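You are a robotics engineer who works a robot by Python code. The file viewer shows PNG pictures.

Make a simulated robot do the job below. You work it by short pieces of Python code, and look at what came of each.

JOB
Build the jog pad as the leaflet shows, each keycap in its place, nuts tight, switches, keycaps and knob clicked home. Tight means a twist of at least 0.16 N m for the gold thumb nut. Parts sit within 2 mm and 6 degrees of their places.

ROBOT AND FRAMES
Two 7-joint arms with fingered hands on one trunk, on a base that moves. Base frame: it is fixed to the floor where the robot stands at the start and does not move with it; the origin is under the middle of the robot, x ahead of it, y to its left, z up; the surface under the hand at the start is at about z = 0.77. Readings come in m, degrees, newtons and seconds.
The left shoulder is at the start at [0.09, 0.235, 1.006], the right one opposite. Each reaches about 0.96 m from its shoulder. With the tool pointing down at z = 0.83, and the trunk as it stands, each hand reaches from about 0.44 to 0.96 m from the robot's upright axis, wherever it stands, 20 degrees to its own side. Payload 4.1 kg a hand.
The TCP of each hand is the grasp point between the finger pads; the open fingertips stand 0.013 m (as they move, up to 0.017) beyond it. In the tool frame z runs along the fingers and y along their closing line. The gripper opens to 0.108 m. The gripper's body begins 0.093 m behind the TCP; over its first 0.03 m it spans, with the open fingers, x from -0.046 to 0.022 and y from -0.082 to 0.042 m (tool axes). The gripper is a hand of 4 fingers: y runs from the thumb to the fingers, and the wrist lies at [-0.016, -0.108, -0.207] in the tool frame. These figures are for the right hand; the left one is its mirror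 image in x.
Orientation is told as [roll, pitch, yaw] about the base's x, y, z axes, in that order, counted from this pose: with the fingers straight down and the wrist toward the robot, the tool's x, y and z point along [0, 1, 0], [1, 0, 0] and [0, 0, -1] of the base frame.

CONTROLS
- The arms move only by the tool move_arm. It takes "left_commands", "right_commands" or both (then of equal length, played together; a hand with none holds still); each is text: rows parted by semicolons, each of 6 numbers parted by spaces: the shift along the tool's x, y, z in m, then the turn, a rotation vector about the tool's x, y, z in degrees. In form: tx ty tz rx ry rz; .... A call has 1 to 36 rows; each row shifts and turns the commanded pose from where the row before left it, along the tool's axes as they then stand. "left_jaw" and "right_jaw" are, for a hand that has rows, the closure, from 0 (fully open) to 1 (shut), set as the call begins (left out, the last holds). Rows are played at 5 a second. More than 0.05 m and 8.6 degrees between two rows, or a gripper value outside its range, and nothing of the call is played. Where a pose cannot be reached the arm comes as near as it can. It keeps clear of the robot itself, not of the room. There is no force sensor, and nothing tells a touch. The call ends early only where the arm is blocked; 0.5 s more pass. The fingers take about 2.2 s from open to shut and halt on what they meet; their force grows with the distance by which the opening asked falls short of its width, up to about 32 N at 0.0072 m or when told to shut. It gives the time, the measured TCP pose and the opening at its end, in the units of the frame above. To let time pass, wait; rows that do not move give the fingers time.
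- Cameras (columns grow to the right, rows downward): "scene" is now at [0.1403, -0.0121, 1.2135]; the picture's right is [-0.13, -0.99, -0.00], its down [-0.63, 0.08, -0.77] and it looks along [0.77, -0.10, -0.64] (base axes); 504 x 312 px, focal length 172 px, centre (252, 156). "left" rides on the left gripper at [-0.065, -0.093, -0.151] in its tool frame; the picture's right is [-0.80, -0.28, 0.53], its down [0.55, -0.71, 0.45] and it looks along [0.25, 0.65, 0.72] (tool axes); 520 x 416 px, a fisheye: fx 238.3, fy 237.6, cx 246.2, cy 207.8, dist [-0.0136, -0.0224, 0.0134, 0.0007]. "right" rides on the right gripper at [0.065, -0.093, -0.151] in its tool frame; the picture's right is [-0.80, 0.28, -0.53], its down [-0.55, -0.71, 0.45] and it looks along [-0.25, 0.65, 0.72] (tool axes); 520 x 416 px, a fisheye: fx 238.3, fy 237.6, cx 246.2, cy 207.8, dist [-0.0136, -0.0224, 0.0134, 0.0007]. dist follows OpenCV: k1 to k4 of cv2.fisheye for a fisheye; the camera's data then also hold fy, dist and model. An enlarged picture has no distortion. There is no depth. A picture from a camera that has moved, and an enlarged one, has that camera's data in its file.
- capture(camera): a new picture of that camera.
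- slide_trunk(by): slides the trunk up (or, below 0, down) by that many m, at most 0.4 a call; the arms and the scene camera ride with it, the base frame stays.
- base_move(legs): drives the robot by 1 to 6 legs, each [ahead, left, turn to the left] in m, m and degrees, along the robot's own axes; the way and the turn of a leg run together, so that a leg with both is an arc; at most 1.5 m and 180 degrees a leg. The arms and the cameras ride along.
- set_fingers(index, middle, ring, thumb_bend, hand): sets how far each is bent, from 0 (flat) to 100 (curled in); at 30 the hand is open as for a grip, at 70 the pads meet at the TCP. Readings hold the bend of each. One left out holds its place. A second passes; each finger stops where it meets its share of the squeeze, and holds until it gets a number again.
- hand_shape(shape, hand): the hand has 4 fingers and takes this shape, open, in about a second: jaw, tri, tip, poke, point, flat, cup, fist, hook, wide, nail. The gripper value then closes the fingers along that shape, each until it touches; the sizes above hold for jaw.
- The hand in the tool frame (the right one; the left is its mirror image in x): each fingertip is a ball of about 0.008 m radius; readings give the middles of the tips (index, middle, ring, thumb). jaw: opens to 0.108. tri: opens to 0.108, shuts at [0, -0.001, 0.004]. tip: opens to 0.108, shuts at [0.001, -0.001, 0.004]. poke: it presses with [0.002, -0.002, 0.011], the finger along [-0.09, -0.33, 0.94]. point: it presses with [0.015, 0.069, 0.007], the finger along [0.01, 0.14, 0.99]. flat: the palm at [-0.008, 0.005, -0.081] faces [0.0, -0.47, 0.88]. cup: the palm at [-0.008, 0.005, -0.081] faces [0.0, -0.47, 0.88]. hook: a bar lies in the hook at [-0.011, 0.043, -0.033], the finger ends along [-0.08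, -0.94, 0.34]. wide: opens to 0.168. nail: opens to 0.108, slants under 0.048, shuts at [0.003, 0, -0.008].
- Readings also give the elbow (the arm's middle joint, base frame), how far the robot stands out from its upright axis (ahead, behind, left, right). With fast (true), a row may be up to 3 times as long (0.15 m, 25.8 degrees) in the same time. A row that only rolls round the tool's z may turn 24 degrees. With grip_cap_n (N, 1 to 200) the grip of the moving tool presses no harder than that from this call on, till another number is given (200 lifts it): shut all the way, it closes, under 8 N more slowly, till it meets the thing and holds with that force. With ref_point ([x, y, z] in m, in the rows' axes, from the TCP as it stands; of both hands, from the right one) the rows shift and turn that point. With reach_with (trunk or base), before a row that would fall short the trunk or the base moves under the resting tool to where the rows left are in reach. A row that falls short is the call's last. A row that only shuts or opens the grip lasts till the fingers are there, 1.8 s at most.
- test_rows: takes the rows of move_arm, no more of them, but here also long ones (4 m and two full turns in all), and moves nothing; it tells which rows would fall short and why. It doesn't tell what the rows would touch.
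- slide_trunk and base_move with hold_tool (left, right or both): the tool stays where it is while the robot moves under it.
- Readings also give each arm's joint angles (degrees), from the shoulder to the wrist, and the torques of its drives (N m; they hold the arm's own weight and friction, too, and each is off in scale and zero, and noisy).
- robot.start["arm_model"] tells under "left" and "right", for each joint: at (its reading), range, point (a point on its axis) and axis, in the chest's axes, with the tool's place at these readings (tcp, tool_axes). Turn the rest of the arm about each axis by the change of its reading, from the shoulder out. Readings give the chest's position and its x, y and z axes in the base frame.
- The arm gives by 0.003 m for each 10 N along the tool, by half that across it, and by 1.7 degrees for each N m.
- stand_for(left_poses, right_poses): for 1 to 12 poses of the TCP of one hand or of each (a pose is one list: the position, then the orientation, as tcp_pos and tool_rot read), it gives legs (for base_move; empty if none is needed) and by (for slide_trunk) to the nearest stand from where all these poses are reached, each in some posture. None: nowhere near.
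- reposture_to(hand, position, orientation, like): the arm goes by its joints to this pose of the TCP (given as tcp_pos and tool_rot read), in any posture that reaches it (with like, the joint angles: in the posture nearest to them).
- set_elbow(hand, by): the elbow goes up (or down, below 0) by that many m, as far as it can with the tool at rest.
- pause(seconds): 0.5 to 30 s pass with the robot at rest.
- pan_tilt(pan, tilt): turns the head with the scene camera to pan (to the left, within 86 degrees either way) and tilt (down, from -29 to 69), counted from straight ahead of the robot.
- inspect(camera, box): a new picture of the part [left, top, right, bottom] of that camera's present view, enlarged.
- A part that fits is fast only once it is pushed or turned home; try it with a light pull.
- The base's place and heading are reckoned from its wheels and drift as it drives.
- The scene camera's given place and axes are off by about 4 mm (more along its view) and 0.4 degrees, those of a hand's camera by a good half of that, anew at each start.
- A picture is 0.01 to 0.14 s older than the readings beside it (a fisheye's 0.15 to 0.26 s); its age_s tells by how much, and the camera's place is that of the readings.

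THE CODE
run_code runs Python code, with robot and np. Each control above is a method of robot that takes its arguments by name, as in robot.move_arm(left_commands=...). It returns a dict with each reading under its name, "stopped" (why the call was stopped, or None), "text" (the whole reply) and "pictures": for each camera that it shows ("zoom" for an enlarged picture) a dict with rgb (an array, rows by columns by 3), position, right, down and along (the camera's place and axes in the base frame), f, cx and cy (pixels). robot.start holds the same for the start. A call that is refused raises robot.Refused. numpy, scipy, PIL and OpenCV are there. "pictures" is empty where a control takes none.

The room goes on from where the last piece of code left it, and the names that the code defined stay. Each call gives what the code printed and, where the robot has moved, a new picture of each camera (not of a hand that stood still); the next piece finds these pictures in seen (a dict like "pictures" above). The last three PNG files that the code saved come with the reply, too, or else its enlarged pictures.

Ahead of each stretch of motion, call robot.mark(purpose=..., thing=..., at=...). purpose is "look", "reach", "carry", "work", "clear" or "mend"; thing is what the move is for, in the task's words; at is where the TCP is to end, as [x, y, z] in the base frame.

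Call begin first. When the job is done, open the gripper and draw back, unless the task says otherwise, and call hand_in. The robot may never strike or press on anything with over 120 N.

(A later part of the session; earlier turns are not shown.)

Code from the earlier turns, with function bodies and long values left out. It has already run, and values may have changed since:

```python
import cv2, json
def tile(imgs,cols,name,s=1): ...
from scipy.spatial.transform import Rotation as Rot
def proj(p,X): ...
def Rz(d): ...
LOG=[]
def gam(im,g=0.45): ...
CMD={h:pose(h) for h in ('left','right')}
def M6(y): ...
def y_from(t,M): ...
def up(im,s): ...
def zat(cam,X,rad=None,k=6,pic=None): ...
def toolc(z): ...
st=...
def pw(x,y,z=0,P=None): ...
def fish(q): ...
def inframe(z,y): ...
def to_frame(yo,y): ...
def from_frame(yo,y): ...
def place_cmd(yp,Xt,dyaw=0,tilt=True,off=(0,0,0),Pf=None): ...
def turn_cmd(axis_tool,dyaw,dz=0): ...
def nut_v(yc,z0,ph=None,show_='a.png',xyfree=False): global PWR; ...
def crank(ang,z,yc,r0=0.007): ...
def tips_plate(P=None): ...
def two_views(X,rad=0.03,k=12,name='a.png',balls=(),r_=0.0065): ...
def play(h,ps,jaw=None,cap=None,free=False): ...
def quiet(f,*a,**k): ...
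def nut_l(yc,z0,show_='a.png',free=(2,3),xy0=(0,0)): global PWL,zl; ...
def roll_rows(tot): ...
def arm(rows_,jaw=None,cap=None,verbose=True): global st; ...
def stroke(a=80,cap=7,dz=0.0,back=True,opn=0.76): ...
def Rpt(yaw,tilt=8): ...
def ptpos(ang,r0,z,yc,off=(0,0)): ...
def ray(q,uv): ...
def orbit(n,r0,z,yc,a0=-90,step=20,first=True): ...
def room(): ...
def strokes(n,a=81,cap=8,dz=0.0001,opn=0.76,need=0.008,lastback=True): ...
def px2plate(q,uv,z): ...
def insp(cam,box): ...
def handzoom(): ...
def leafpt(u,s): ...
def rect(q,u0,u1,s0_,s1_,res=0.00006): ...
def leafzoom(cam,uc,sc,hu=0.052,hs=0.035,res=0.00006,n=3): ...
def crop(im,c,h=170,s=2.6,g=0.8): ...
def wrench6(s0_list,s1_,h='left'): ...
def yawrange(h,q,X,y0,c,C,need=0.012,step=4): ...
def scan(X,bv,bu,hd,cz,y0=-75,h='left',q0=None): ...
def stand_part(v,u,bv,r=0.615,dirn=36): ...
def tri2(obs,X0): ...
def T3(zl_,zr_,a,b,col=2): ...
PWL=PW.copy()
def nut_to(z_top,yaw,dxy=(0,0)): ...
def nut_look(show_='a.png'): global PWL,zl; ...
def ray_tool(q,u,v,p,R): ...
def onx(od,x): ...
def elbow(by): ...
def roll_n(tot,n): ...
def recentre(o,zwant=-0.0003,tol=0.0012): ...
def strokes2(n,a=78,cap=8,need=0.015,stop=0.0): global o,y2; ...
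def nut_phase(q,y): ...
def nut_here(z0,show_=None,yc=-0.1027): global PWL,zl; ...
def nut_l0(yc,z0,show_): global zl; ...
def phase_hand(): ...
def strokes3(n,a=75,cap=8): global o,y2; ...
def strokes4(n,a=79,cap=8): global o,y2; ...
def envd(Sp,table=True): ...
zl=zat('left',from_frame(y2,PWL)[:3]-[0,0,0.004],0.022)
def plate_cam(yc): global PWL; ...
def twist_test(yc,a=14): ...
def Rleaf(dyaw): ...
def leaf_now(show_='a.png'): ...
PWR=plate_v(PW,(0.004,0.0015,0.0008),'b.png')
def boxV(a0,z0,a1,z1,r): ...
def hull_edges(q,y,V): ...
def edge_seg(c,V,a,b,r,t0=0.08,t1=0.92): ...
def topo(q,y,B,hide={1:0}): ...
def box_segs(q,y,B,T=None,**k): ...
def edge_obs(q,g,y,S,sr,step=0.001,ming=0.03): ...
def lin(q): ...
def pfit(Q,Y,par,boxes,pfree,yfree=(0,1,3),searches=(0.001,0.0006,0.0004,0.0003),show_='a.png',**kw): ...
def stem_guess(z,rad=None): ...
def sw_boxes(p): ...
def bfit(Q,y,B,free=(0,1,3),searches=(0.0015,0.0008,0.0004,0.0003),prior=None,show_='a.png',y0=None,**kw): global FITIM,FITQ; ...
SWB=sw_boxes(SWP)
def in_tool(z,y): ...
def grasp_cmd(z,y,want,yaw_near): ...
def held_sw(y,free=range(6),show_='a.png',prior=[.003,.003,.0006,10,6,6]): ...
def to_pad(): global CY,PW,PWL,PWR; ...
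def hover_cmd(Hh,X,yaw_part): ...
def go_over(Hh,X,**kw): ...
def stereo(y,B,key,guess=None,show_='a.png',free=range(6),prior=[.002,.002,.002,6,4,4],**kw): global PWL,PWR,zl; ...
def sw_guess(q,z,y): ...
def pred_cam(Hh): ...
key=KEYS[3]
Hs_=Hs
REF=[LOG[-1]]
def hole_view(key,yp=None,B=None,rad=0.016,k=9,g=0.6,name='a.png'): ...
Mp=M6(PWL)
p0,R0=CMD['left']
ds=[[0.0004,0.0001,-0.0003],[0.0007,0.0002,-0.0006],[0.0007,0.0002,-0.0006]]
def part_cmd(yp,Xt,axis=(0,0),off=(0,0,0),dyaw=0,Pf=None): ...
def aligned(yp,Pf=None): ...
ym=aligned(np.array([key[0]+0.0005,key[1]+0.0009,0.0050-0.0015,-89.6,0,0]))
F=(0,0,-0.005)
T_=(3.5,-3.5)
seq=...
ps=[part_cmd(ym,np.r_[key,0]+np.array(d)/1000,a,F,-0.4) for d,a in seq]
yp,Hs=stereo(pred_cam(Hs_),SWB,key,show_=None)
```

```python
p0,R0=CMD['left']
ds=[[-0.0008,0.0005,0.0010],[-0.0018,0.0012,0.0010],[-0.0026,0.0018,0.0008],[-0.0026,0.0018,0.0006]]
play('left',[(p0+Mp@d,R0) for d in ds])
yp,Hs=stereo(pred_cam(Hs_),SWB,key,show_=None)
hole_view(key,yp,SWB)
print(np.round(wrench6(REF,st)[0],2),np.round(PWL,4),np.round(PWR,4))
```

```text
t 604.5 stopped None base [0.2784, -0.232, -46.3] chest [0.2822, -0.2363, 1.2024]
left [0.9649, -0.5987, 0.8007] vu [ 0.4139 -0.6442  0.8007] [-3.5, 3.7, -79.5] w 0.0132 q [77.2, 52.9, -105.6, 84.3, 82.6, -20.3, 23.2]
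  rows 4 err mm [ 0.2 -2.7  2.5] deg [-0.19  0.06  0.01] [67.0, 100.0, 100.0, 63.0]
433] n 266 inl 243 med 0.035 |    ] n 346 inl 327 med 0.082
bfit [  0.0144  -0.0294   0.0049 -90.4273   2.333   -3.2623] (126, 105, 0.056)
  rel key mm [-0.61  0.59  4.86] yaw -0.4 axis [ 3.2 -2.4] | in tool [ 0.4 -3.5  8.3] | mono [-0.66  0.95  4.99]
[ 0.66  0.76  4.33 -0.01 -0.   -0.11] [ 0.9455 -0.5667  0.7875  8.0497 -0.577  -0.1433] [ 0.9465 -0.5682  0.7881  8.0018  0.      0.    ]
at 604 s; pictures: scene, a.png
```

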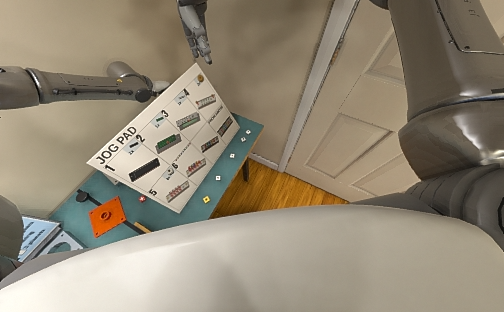

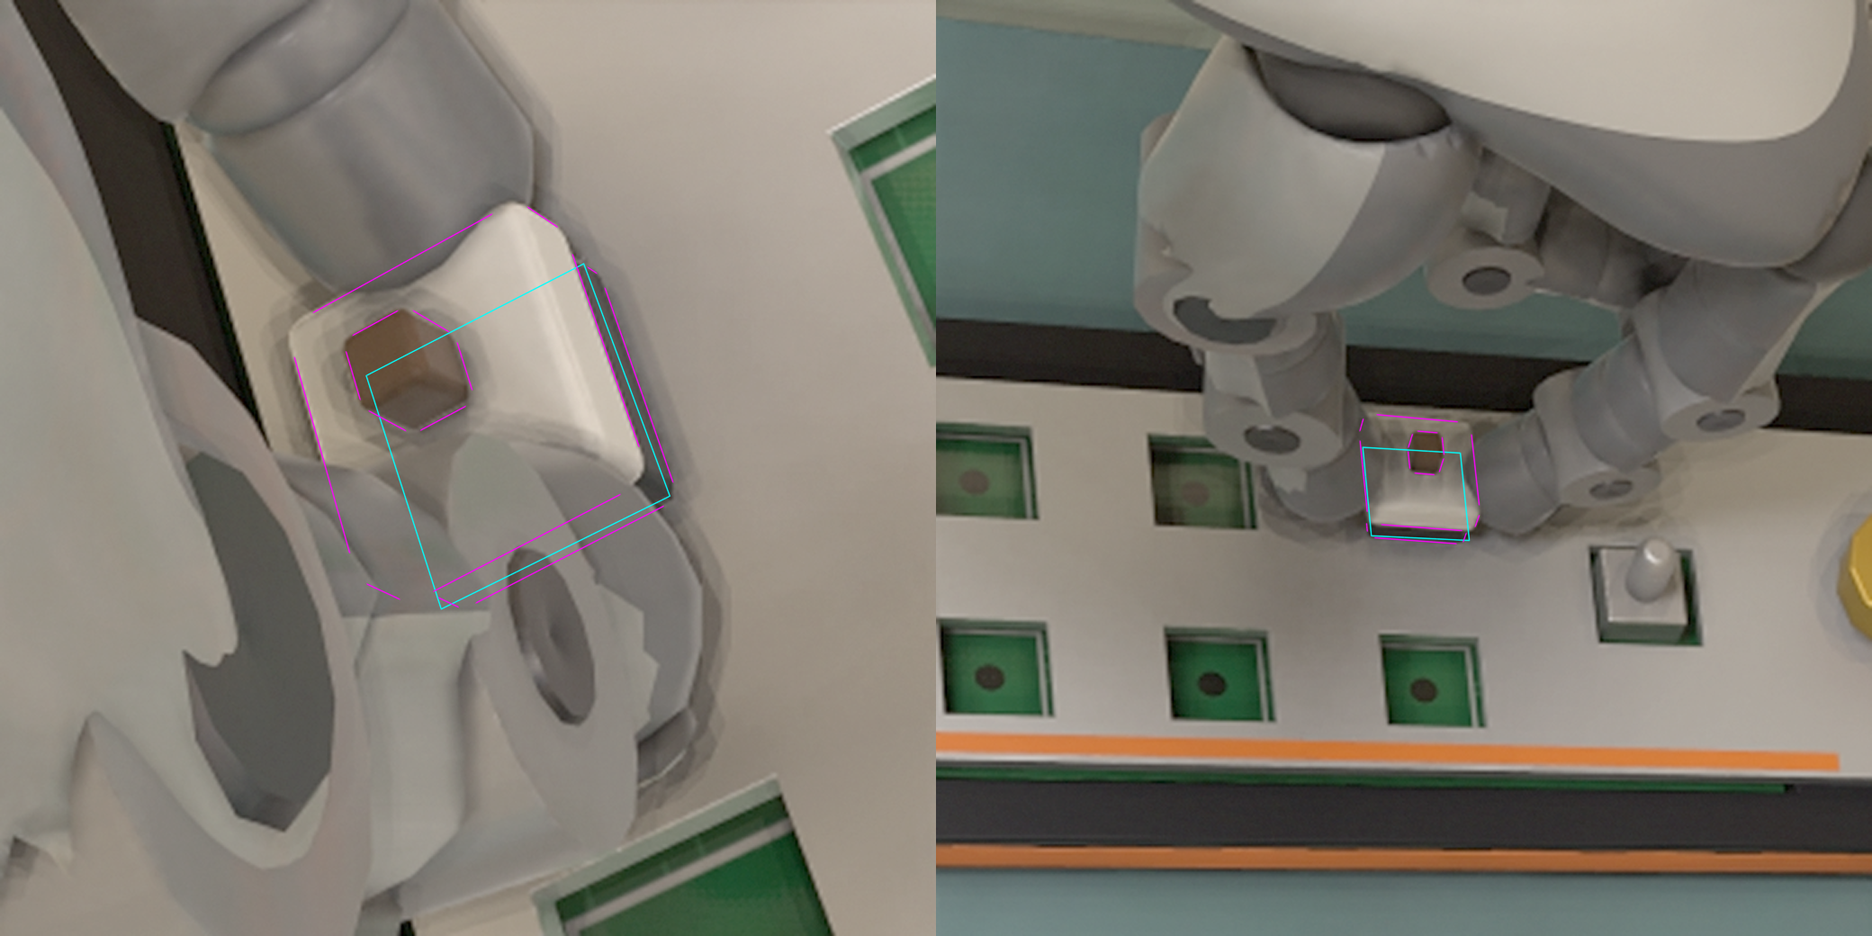

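```python
p0,R0=CMD['left']
ds=[[0.0004,-0.0005,0],[0.0008,-0.001,-0.0002],[0.0011,-0.0014,-0.0005],[0.0011,-0.0014,-0.0008]]
play('left',[(p0+Mp@d,R0) for d in ds])
yp,Hs=stereo(pred_cam(Hs_),SWB,key,show_=None)
hole_view(key,yp,SWB)
print(np.round(wrench6(REF,st)[0],2),np.round(PWL,4),np.round(PWR,4))
```

```text
t 605.3 stopped None base [0.2784, -0.232, -46.3] chest [0.2816, -0.236, 1.2025]
left [0.9657, -0.5982, 0.8007] vu [ 0.4147 -0.6438  0.8007] [-3.6, 3.7, -79.4] w 0.0132 q [77.2, 52.7, -105.4, 83.8, 83.6, -20.4, 22.2]
  rows 4 err mm [-0.3 -1.   3.3] deg [-0.21  0.16  0.12] [68.0, 100.0, 100.0, 63.0]
439] n 265 inl 242 med 0.036 |    ] n 344 inl 332 med 0.081
bfit [  0.0143  -0.0294   0.0049 -90.5954   1.8131  -2.0761] (124, 102, 0.048)
  rel key mm [-0.67  0.56  4.9 ] yaw -0.6 axis [ 2.1 -1.8] | in tool [ 0.6 -3.5  8.1] | mono [-0.67  0.58  4.86]
[ 2.8   2.24  6.12  0.01 -0.   -0.13] [ 0.9471 -0.5674  0.7871  8.0059 -0.4961 -0.1439] [ 0.9465 -0.5682  0.7879  8.0045  0.      0.    ]
at 605 s; pictures: scene, a.png
```

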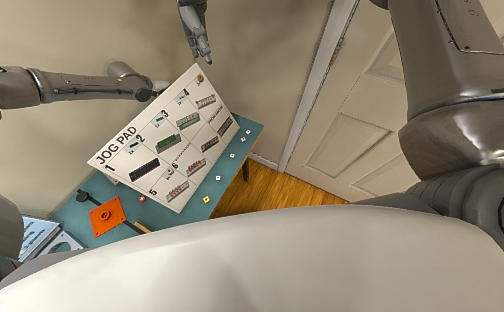

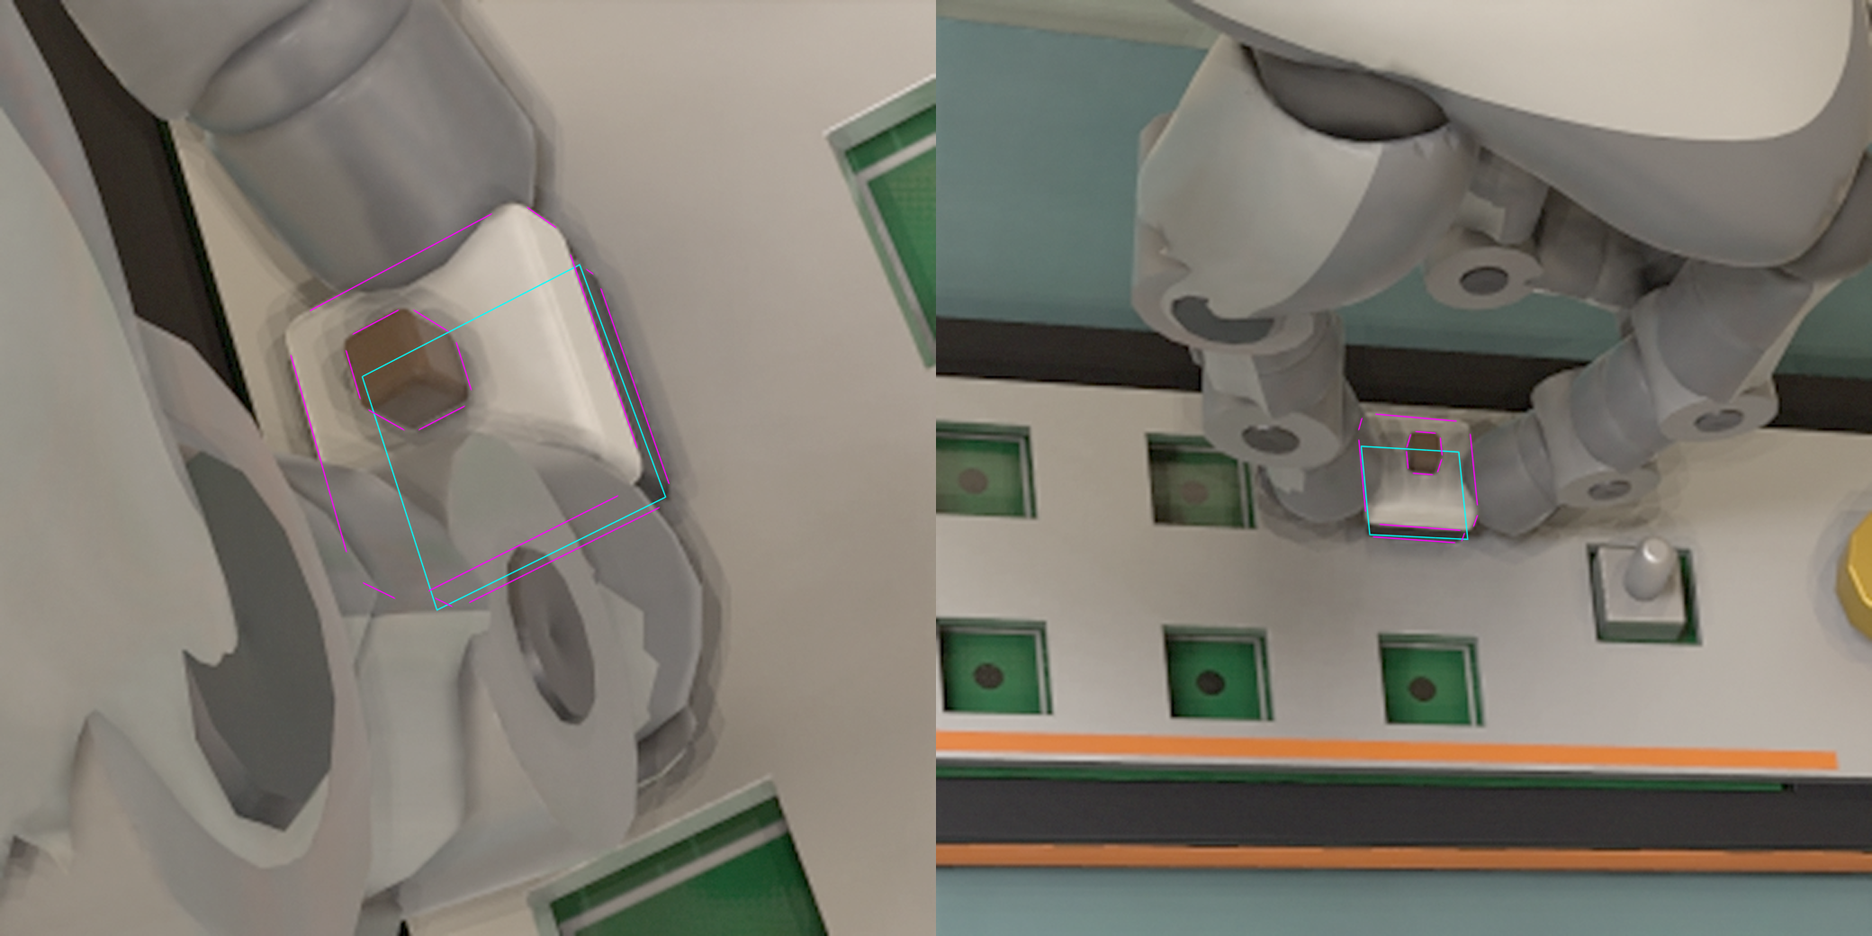

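```python
p0,R0=CMD['left']
ds=[[0,0,0.0007],[0,0,0.0014],[0.0001,-0.0001,0.0016],[0.0001,-0.0001,0.0016]]
play('left',[(p0+Mp@d,R0) for d in ds])
yp,Hs=stereo(pred_cam(Hs_),SWB,key,show_=None)
hole_view(key,yp,SWB)
print(np.round(wrench6(REF,st)[0],2),np.round(PWL,4),np.round(PWR,4))
```

```text
t 606.2 stopped None base [0.2784, -0.232, -46.3] chest [0.2821, -0.2361, 1.2024]
left [0.966, -0.5986, 0.8009] vu [ 0.415  -0.6443  0.8009] [-3.6, 3.8, -79.4] w 0.0131 q [77.2, 52.7, -105.4, 83.8, 83.6, -20.6, 22.2]
  rows 4 err mm [-0.1 -1.3  1.9] deg [-0.11  0.18  0.12] [68.0, 100.0, 100.0, 63.0]
039] n 264 inl 241 med 0.035 |    ] n 345 inl 330 med 0.081
bfit [  0.0147  -0.03     0.0042 -90.9436   1.6262  -3.4219] (123, 101, 0.056)
  rel key mm [-0.33  0.03  4.18] yaw -0.9 axis [ 3.4 -1.7] | in tool [ 0.6 -3.2  8.8] | mono [-0.61  0.6   5.13]
[ 0.74  1.39  2.3   0.03  0.05 -0.11] [ 0.9469 -0.5666  0.7868  8.0404 -0.6382 -0.1039] [ 0.9468 -0.5682  0.7878  8.012   0.      0.    ]
at 606 s; pictures: scene, a.png
```

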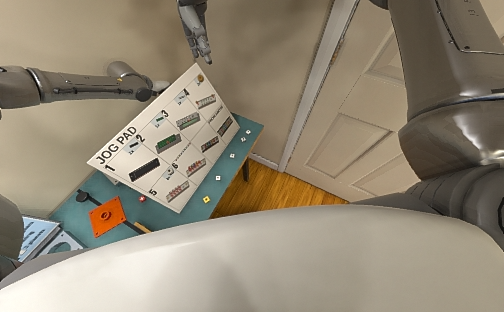

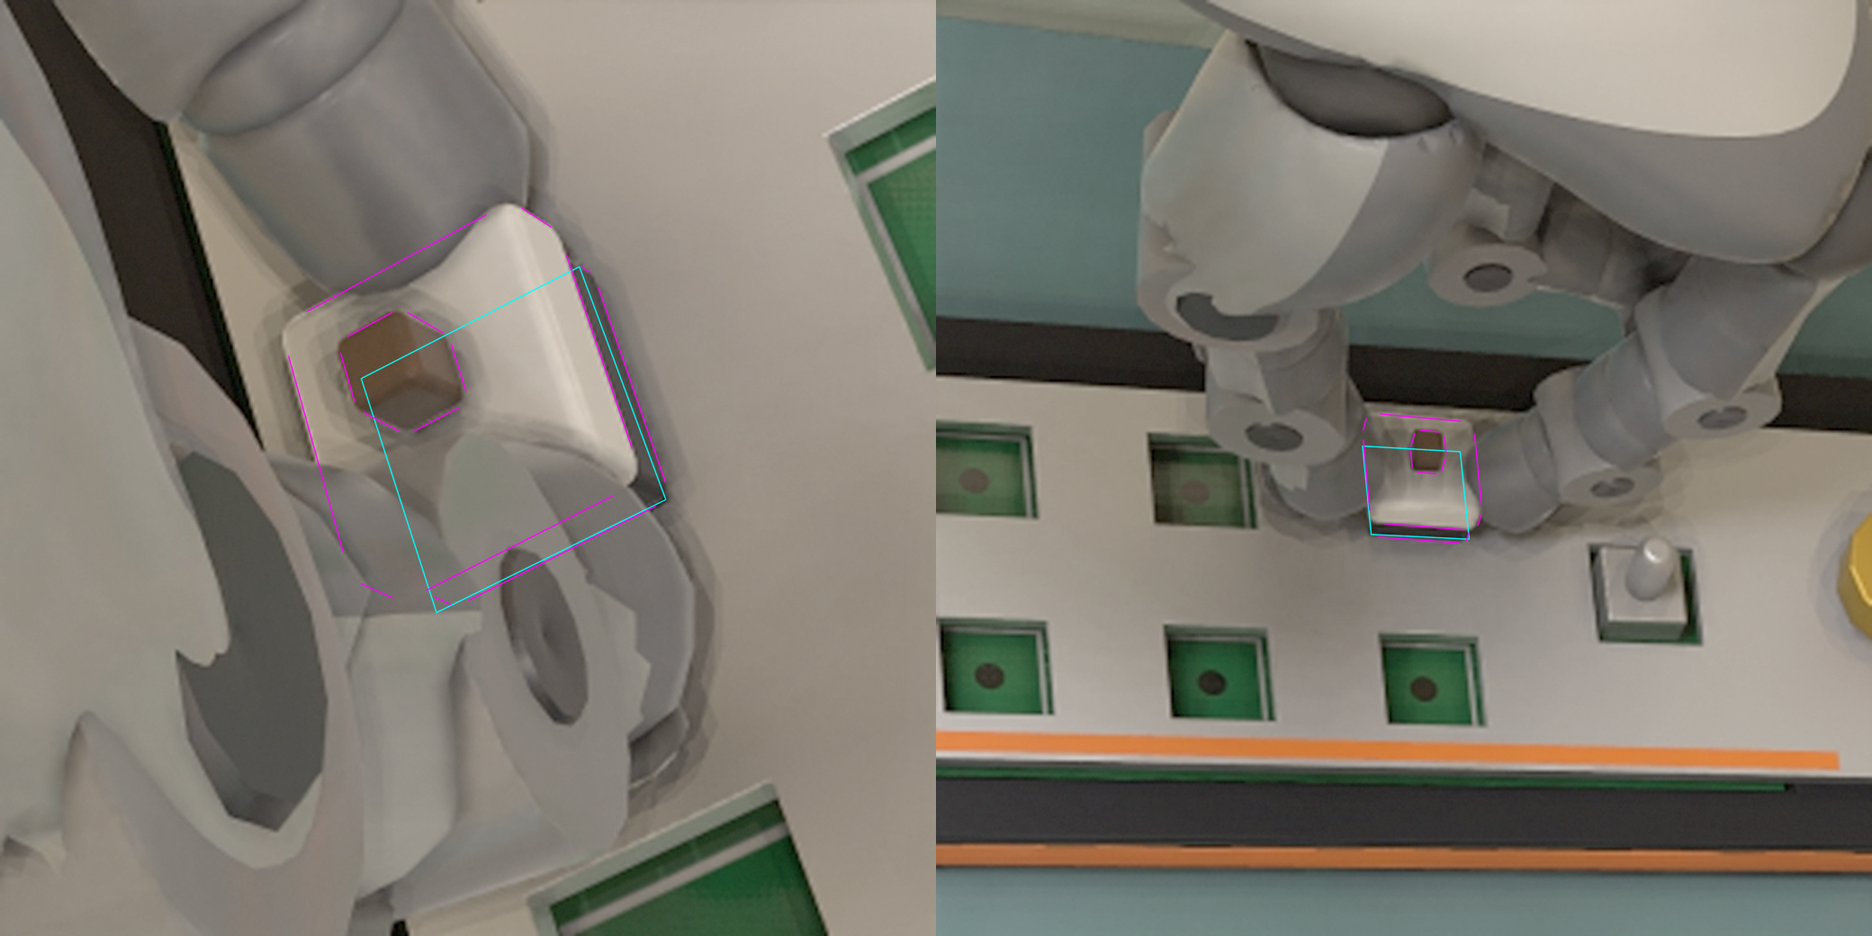

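```python
p0,R0=CMD['left']
ds=[[0.0004,-0.0002,0],[0.0008,-0.0004,0],[0.0011,-0.0006,-0.0001],[0.0011,-0.0006,-0.0003]]
play('left',[(p0+Mp@d,Rz(0.8)@R0) for d in ds])
yp,Hs=stereo(pred_cam(Hs_),SWB,key,show_=None)
hole_view(key,yp,SWB)
print(np.round(wrench6(REF,st)[0],2),np.round(PWL,4),np.round(PWR,4))
```

```text
t 607.1 stopped None base [0.2784, -0.232, -46.3] chest [0.2818, -0.2361, 1.2024]
left [0.9671, -0.5982, 0.7997] vu [ 0.4161 -0.644   0.7997] [-3.7, 3.8, -79.0] w 0.0131 q [77.1, 52.6, -105.3, 83.6, 83.4, -20.6, 22.7]
  rows 4 err mm [-0.1 -0.5  1. ] deg [-0.13  0.27 -0.28] [68.0, 100.0, 100.0, 63.0]
829] n 270 inl 246 med 0.031 |    ] n 344 inl 332 med 0.083
bfit [  0.0149  -0.0308   0.0042 -90.1037   1.8124  -3.3796] (125, 98, 0.069)
  rel key mm [-0.06 -0.75  4.16] yaw -0.1 axis [ 3.4 -1.8] | in tool [ 0.6 -3.2  8.9] | mono [-0.27 -0.11  4.88]
[ 2.74  2.75  4.2   0.01  0.01 -0.11] [ 0.9465 -0.5671  0.7882  8.0372 -0.5675 -0.1829] [ 0.9464 -0.5682  0.788   8.0006  0.      0.    ]
at 607 s; pictures: scene, a.png
```

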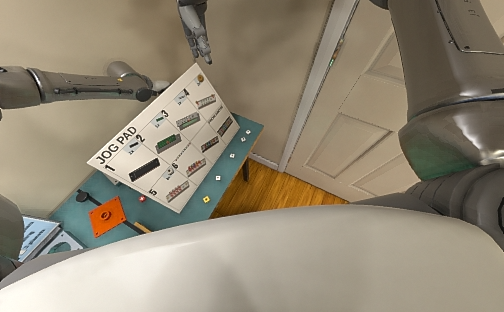

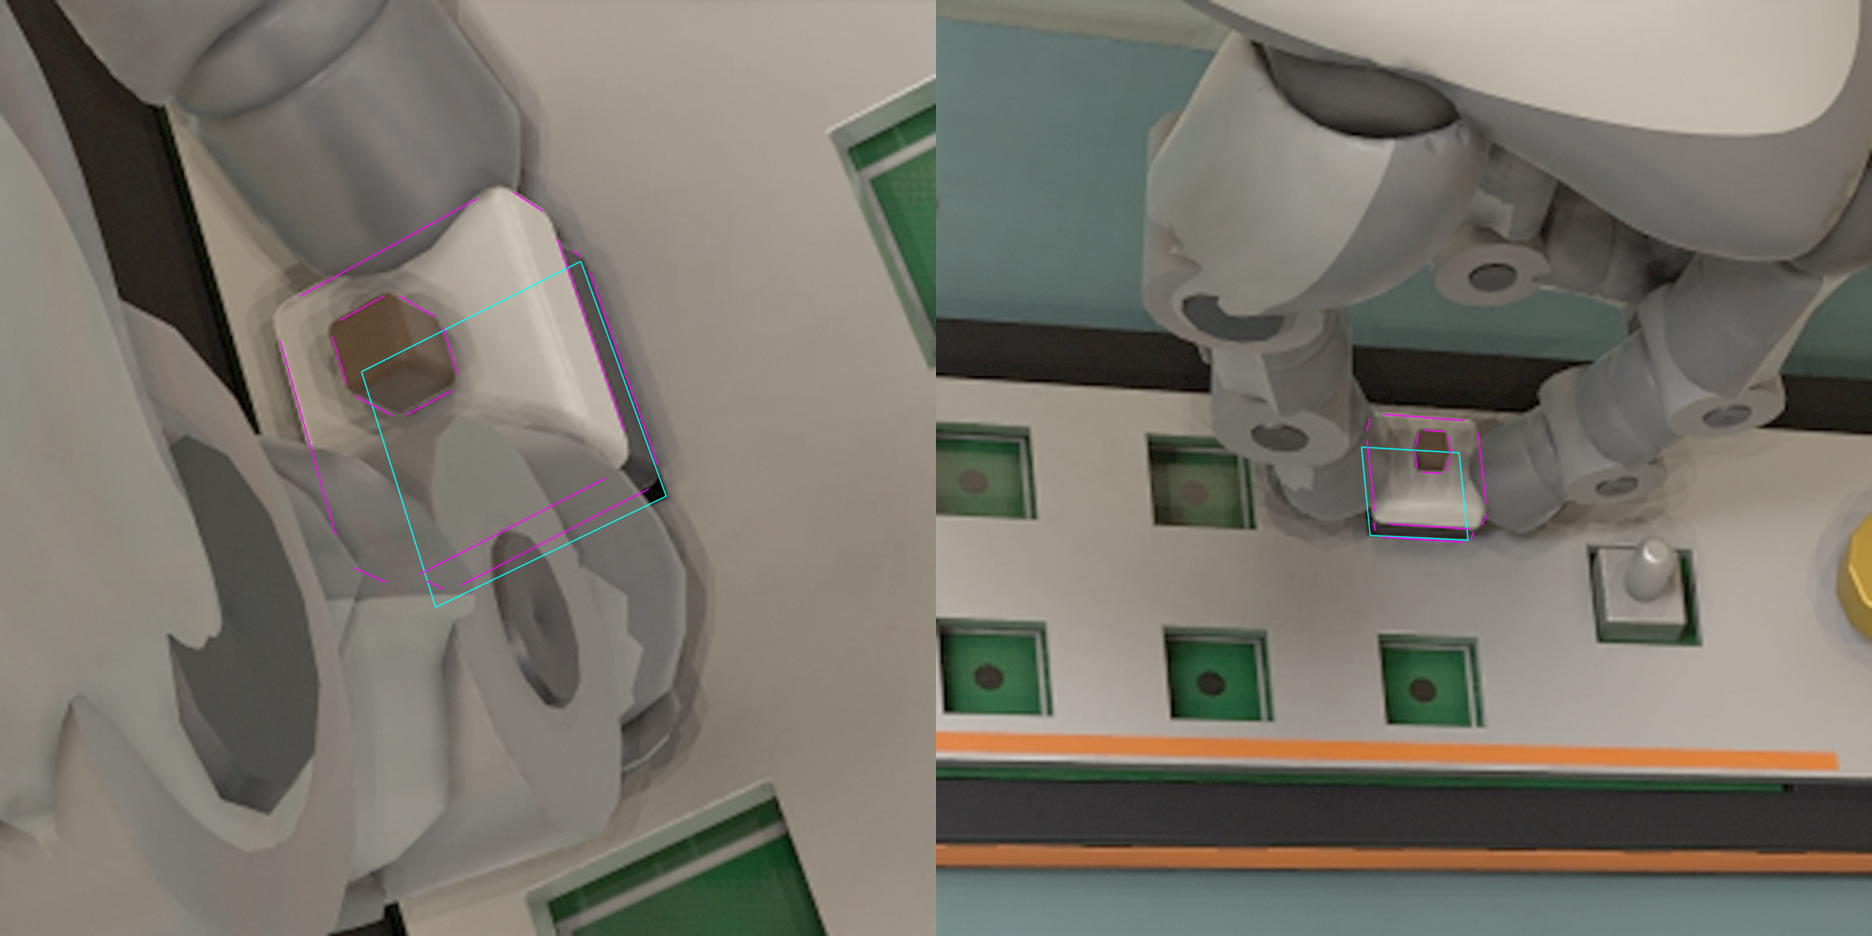

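```python
tp=tips_plate(PWL);print(np.round(tp*1000,1),st['left_fingertips'])
pt,Rt_=toolc(zl);tp2=(pt+np.array(st['left_fingertips'])@Rt_.T-PWL[:3])@M6(PWL);print(np.round(tp2*1000,1))
ims=[]
for cam,P in (('left',PWL),('right',PWR)):
    z=zat(cam,pw(key[0],key[1]-0.012,0.004,P),k=10 if cam=='left' else 20);q=inframe(z,P);print(cam,np.round(q['position']-[*key,0],3));im=up(gam(z['rgb'],0.8),2)
    for c in tp2[[0,3]]:
        u=proj(q,np.array([c,[c[0],c[1],0]]))*2;r=0.008*q['f']/np.linalg.norm(c-q['position'])*2
        cv2.circle(im,tuple(u[0].astype(int)),int(r),(255,0,255),1);cv2.circle(im,tuple(u[1].astype(int)),3,(0,255,255),-1)
    ims.append(im)
tile(ims,2,'a.png',0.9)
for L in LOG[-12:]: print(L['clock'],L['left_tcp_pos'],L['left_width'],L['left_fingertips'][0],L['left_fingertips'][3],wrench6(REF,L)[0])
print(wrench6(REF,st)[1])
```

```text
[[ 15.2 -43.8   6.9]
 [ 30.6 -34.   71. ]
 [ 48.6 -31.8  78.4]
 [ 14.  -16.5   9.9]] [[-0.0012, 0.0103, 0.0037], [0.01, -0.0031, -0.0606], [0.0275, -0.0049, -0.0692], [-0.0011, -0.0171, 0.0026]]
[[ 14.2 -44.6   8.6]
 [ 29.6 -34.9  72.7]
 [ 47.6 -32.7  80.1]
 [ 13.  -17.4  11.6]]
left [-0.056  0.074  0.172]
right [-0.253  0.083  0.503]
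594.9 [0.877, -0.3438, 0.8762] 0.0126 [-0.001, 0.0113, 0.0042] [-0.0006, -0.0163, 0.0033] [-2.94  4.35 10.87 -0.07  0.07  0.03]
597.3 [0.9649, -0.6008, 0.8068] 0.0126 [-0.001, 0.0113, 0.0042] [-0.0006, -0.0163, 0.0033] [ 0.48 -0.4  -0.56 -0.01  0.01 -0.13]
598.1 [0.9669, -0.5992, 0.8004] 0.0126 [-0.001, 0.0113, 0.0042] [-0.0001, -0.0159, 0.003] [0. 0. 0. 0. 0. 0.]
599.4 [0.965, -0.5991, 0.8015] 0.0126 [-0.001, 0.0113, 0.0042] [-0.0001, -0.0159, 0.003] [ 0.42  0.64  0.2   0.    0.02 -0.15]
600.1 [0.966, -0.5987, 0.8] 0.0127 [-0.001, 0.0113, 0.0042] [-0.0001, -0.0159, 0.003] [ 0.59  0.61  2.66 -0.01  0.02 -0.01]
600.9 [0.966, -0.5983, 0.8] 0.0127 [-0.001, 0.0113, 0.0042] [-0.0001, -0.0159, 0.003] [ 0.35 -1.23  2.15 -0.01  0.03 -0.13]
601.6 [0.966, -0.5977, 0.8] 0.0129 [-0.001, 0.0113, 0.0042] [-0.0001, -0.0159, 0.003] [ 0.36 -0.61  4.68 -0.03 -0.   -0.05]
603.5 [0.969, -0.599, 0.8009] 0.0132 [-0.0009, 0.0105, 0.0039] [-0.0006, -0.0164, 0.003] [ 2.97  3.45  6.73  0.03  0.05 -0.26]
604.5 [0.9649, -0.5987, 0.8007] 0.0132 [-0.0012, 0.0103, 0.0037] [-0.0003, -0.016, 0.0032] [ 0.66  0.76  4.33 -0.01 -0.   -0.11]
605.3 [0.9657, -0.5982, 0.8007] 0.0132 [-0.0012, 0.0103, 0.0037] [-0.0011, -0.0171, 0.0026] [ 2.8   2.24  6.12  0.01 -0.   -0.13]
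606.2 [0.966, -0.5986, 0.8009] 0.0131 [-0.0012, 0.0103, 0.0037] [-0.0011, -0.0171, 0.0026] [ 0.74  1.39  2.3   0.03  0.05 -0.11]
607.1 [0.9671, -0.5982, 0.7997] 0.0131 [-0.0012, 0.0103, 0.0037] [-0.0011, -0.0171, 0.0026] [ 2.74  2.75  4.2   0.01  0.01 -0.11]
[0.84 1.47 1.52 0.1  0.1  0.1 ]
at 607 s; pictures: a.png
```

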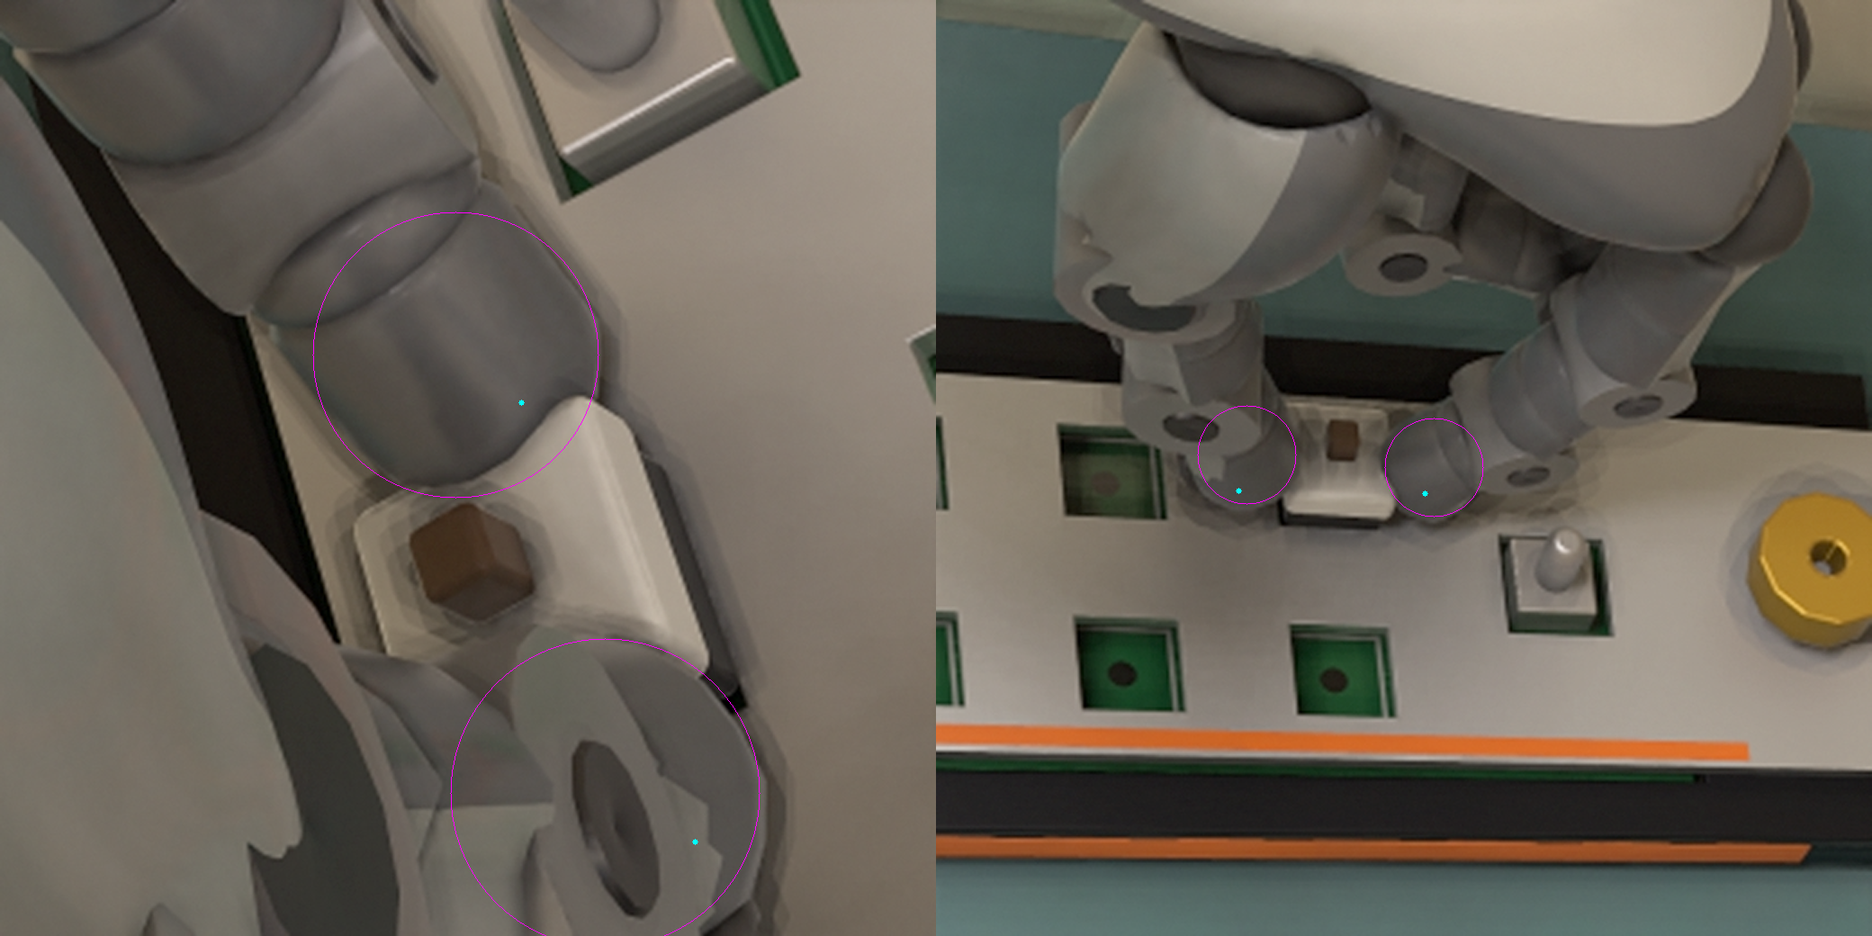

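```python
ym=yp.copy();ym[:3]=[key[0]+0.0008,key[1]-0.0016,0.0038]
ps=[part_cmd(ym,np.r_[key,0]+np.array(d)/1000,a,F) for d,a in [((0,-0.8,0.8),(3.2,-0.8)),((-0.4,-0.6,1.2),(3,0.8)),((-0.5,-0.5,1.2),(2.8,2.4)),((-0.5,-0.5,1.0),(2.5,3.5)),((-0.5,-0.5,1.0),(2.5,3.5))]]
play('left',ps);print(room())
yp,Hs=stereo(pred_cam(Hs_),SWB,key,show_=None)
hole_view(key,yp,SWB)
def tipz():
    pt,Rt_=toolc(zl);return np.round(((pt+np.array(st['left_fingertips'])@Rt_.T-PWL[:3])@M6(PWL))[[0,3]]*1000,1)
print(np.round(wrench6(REF,st)[0],2),tipz())
```

```text
t 608.5 stopped None base [0.2784, -0.232, -46.3] chest [0.2825, -0.2351, 1.2029]
left [0.9665, -0.5965, 0.8027] vu [ 0.4157 -0.6422  0.8027] [-3.6, -1.4, -78.6] w 0.0129 q [72.8, 55.7, -102.4, 86.9, 68.2, -16.3, 33.6]
  rows 5 err mm [ 0.7 -0.8  1.6] deg [-0.19  0.17 -0.14] [67.0, 100.0, 100.0, 63.0]
(0.026, 'back')
589] n 258 inl 245 med 0.025 |    ] n 353 inl 331 med 0.081
bfit [  0.0152  -0.0294   0.0039 -91.2765  -4.1229  -9.0978] (111, 77, 0.082)
  rel key mm [0.17 0.55 3.91] yaw -1.3 axis [9.1 3.9] | in tool [ 0.6 -2.6 10.3] | mono [-0.41  1.76  5.85]
[-0.15 -0.43 -0.39 -0.07 -0.05  0.02] [[ 14.6 -42.4  10.7]
 [ 14.  -16.3  10.6]]
at 608 s; pictures: scene, left, a.png
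```

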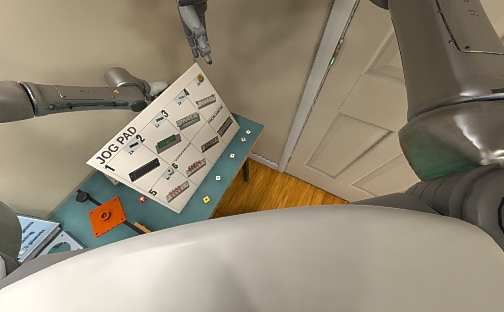

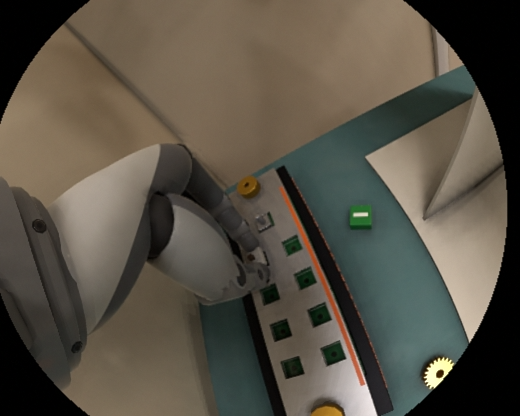

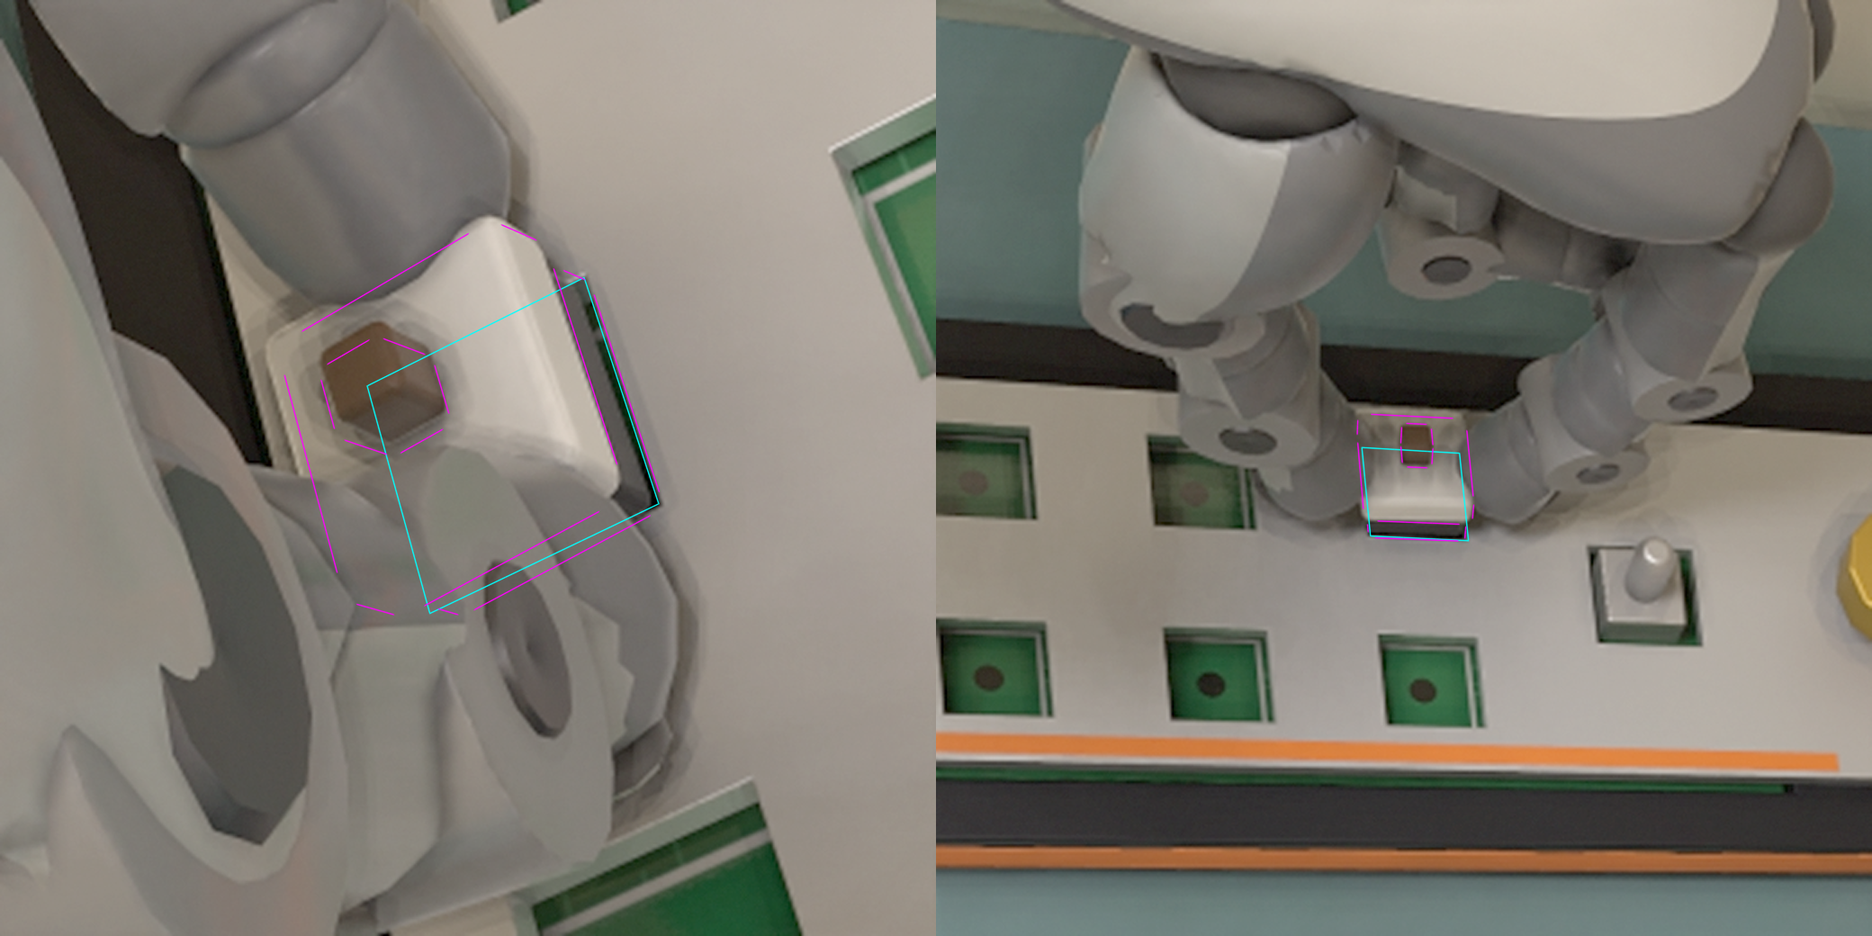

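```python
SWB2=[SWB[0],SWB[2]]
def rel(yp,key,off=(0,0,-0.005)):
    print('  foot rel key',np.round((yp[:3]+M6(yp)@off-[*key,0])*1000,2))
for i in range(2):
    yp,Hs=stereo(pred_cam(Hs_),SWB2,key,sw_guess,show_=None,prior=[.002,.002,.002,3,1,1],hide={});rel(yp,key)
hole_view(key,yp,SWB)
```

```text
571] n 258 inl 245 med 0.026 |    ] n 352 inl 331 med 0.081
bfit [  0.0153  -0.029    0.0053 -89.6238  -2.5389  -2.1264] (101, 68, 0.074)
  rel key mm [0.31 0.98 5.33] yaw 0.4 axis [2.1 2.6] | in tool [ 0.6 -3.   8.8] | mono [0.04 1.43 6.02]
  foot rel key [0.13 0.76 0.34]
582] n 258 inl 245 med 0.025 |     ] n 353 inl 333 med 0.08
bfit [  0.0153  -0.029    0.0053 -89.5728  -2.4328  -2.1197] (101, 68, 0.09)
  rel key mm [0.31 0.99 5.34] yaw 0.4 axis [2.1 2.4] | in tool [ 0.6 -3.   8.8] | mono [0.04 1.43 6.01]
  foot rel key [0.13 0.78 0.35]
at 608 s; pictures: a.png
```

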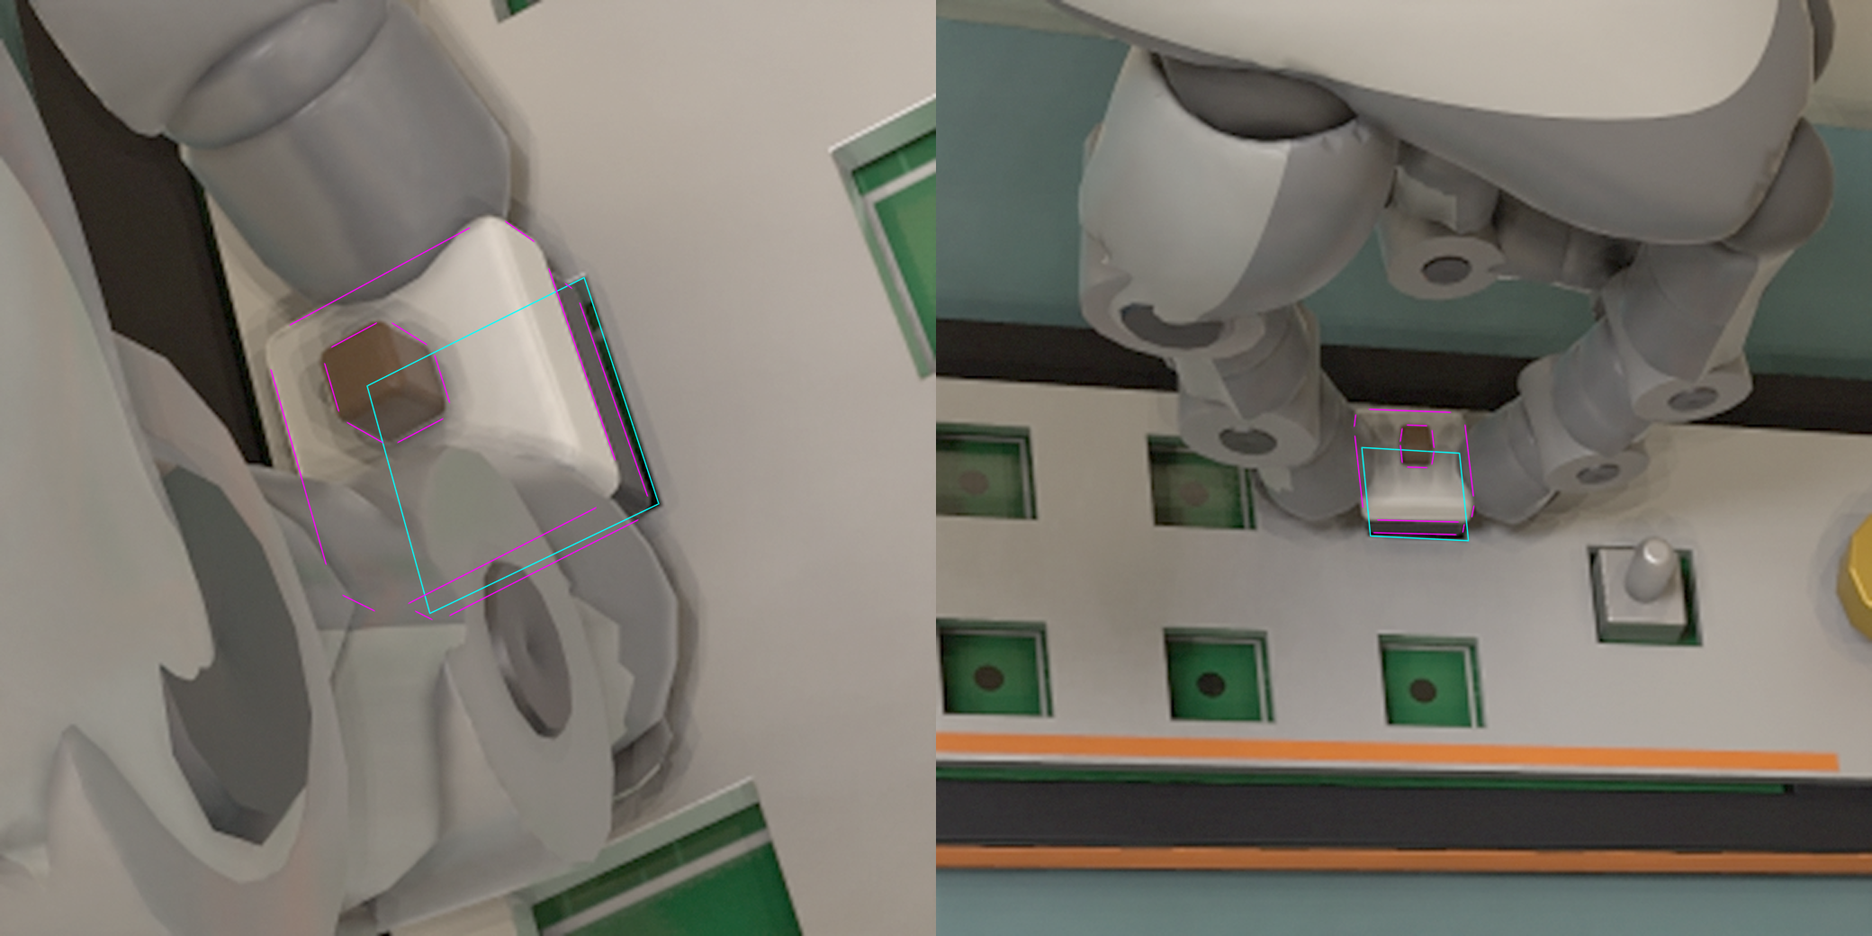

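```python
p0,R0=CMD['left']
ds=[[-0.0005,-0.001,0],[-0.0005,-0.0011,-0.0007],[-0.0005,-0.0011,-0.0014],[-0.0005,-0.0011,-0.0014]]
play('left',[(p0+Mp@d,R0) for d in ds])
def look_sw(Hh,name='a.png'):
    global yp,Hs
    yp,Hs=stereo(pred_cam(Hh),SWB2,key,sw_guess,show_=None,prior=[.002,.002,.002,3,1,1],hide={});rel(yp,key)
    hole_view(key,yp,SWB,name=name);print('  F',np.round(wrench6(REF,st)[0][:3],1),tipz().tolist())
look_sw(Hs_)
```

```text
t 609.3 stopped None base [0.2784, -0.232, -46.3] chest [0.2825, -0.235, 1.2029]
left [0.9646, -0.5983, 0.8002] vu [ 0.4136 -0.6438  0.8002] [-3.7, -1.4, -78.6] w 0.0129 q [72.8, 55.4, -102.4, 86.5, 68.5, -16.2, 33.4]
  rows 4 err mm [-0.9 -1.5  0.5] deg [-0.21  0.27 -0.15] [67.0, 100.0, 100.0, 63.0]
967] n 260 inl 247 med 0.029 |    ] n 346 inl 333 med 0.084
bfit [  0.0143  -0.0303   0.0045 -90.1165  -1.5703  -0.4142] (98, 77, 0.066)
  rel key mm [-0.65 -0.25  4.54] yaw -0.1 axis [0.4 1.6] | in tool [ 0.9 -3.1  8.6] | mono [-0.98  0.73  5.31]
  foot rel key [-0.69 -0.39 -0.46]
  F [-0.1  0.5  0.4] [[13.4, -43.6, 9.8], [12.8, -17.6, 9.5]]
at 609 s; pictures: scene, a.png
```

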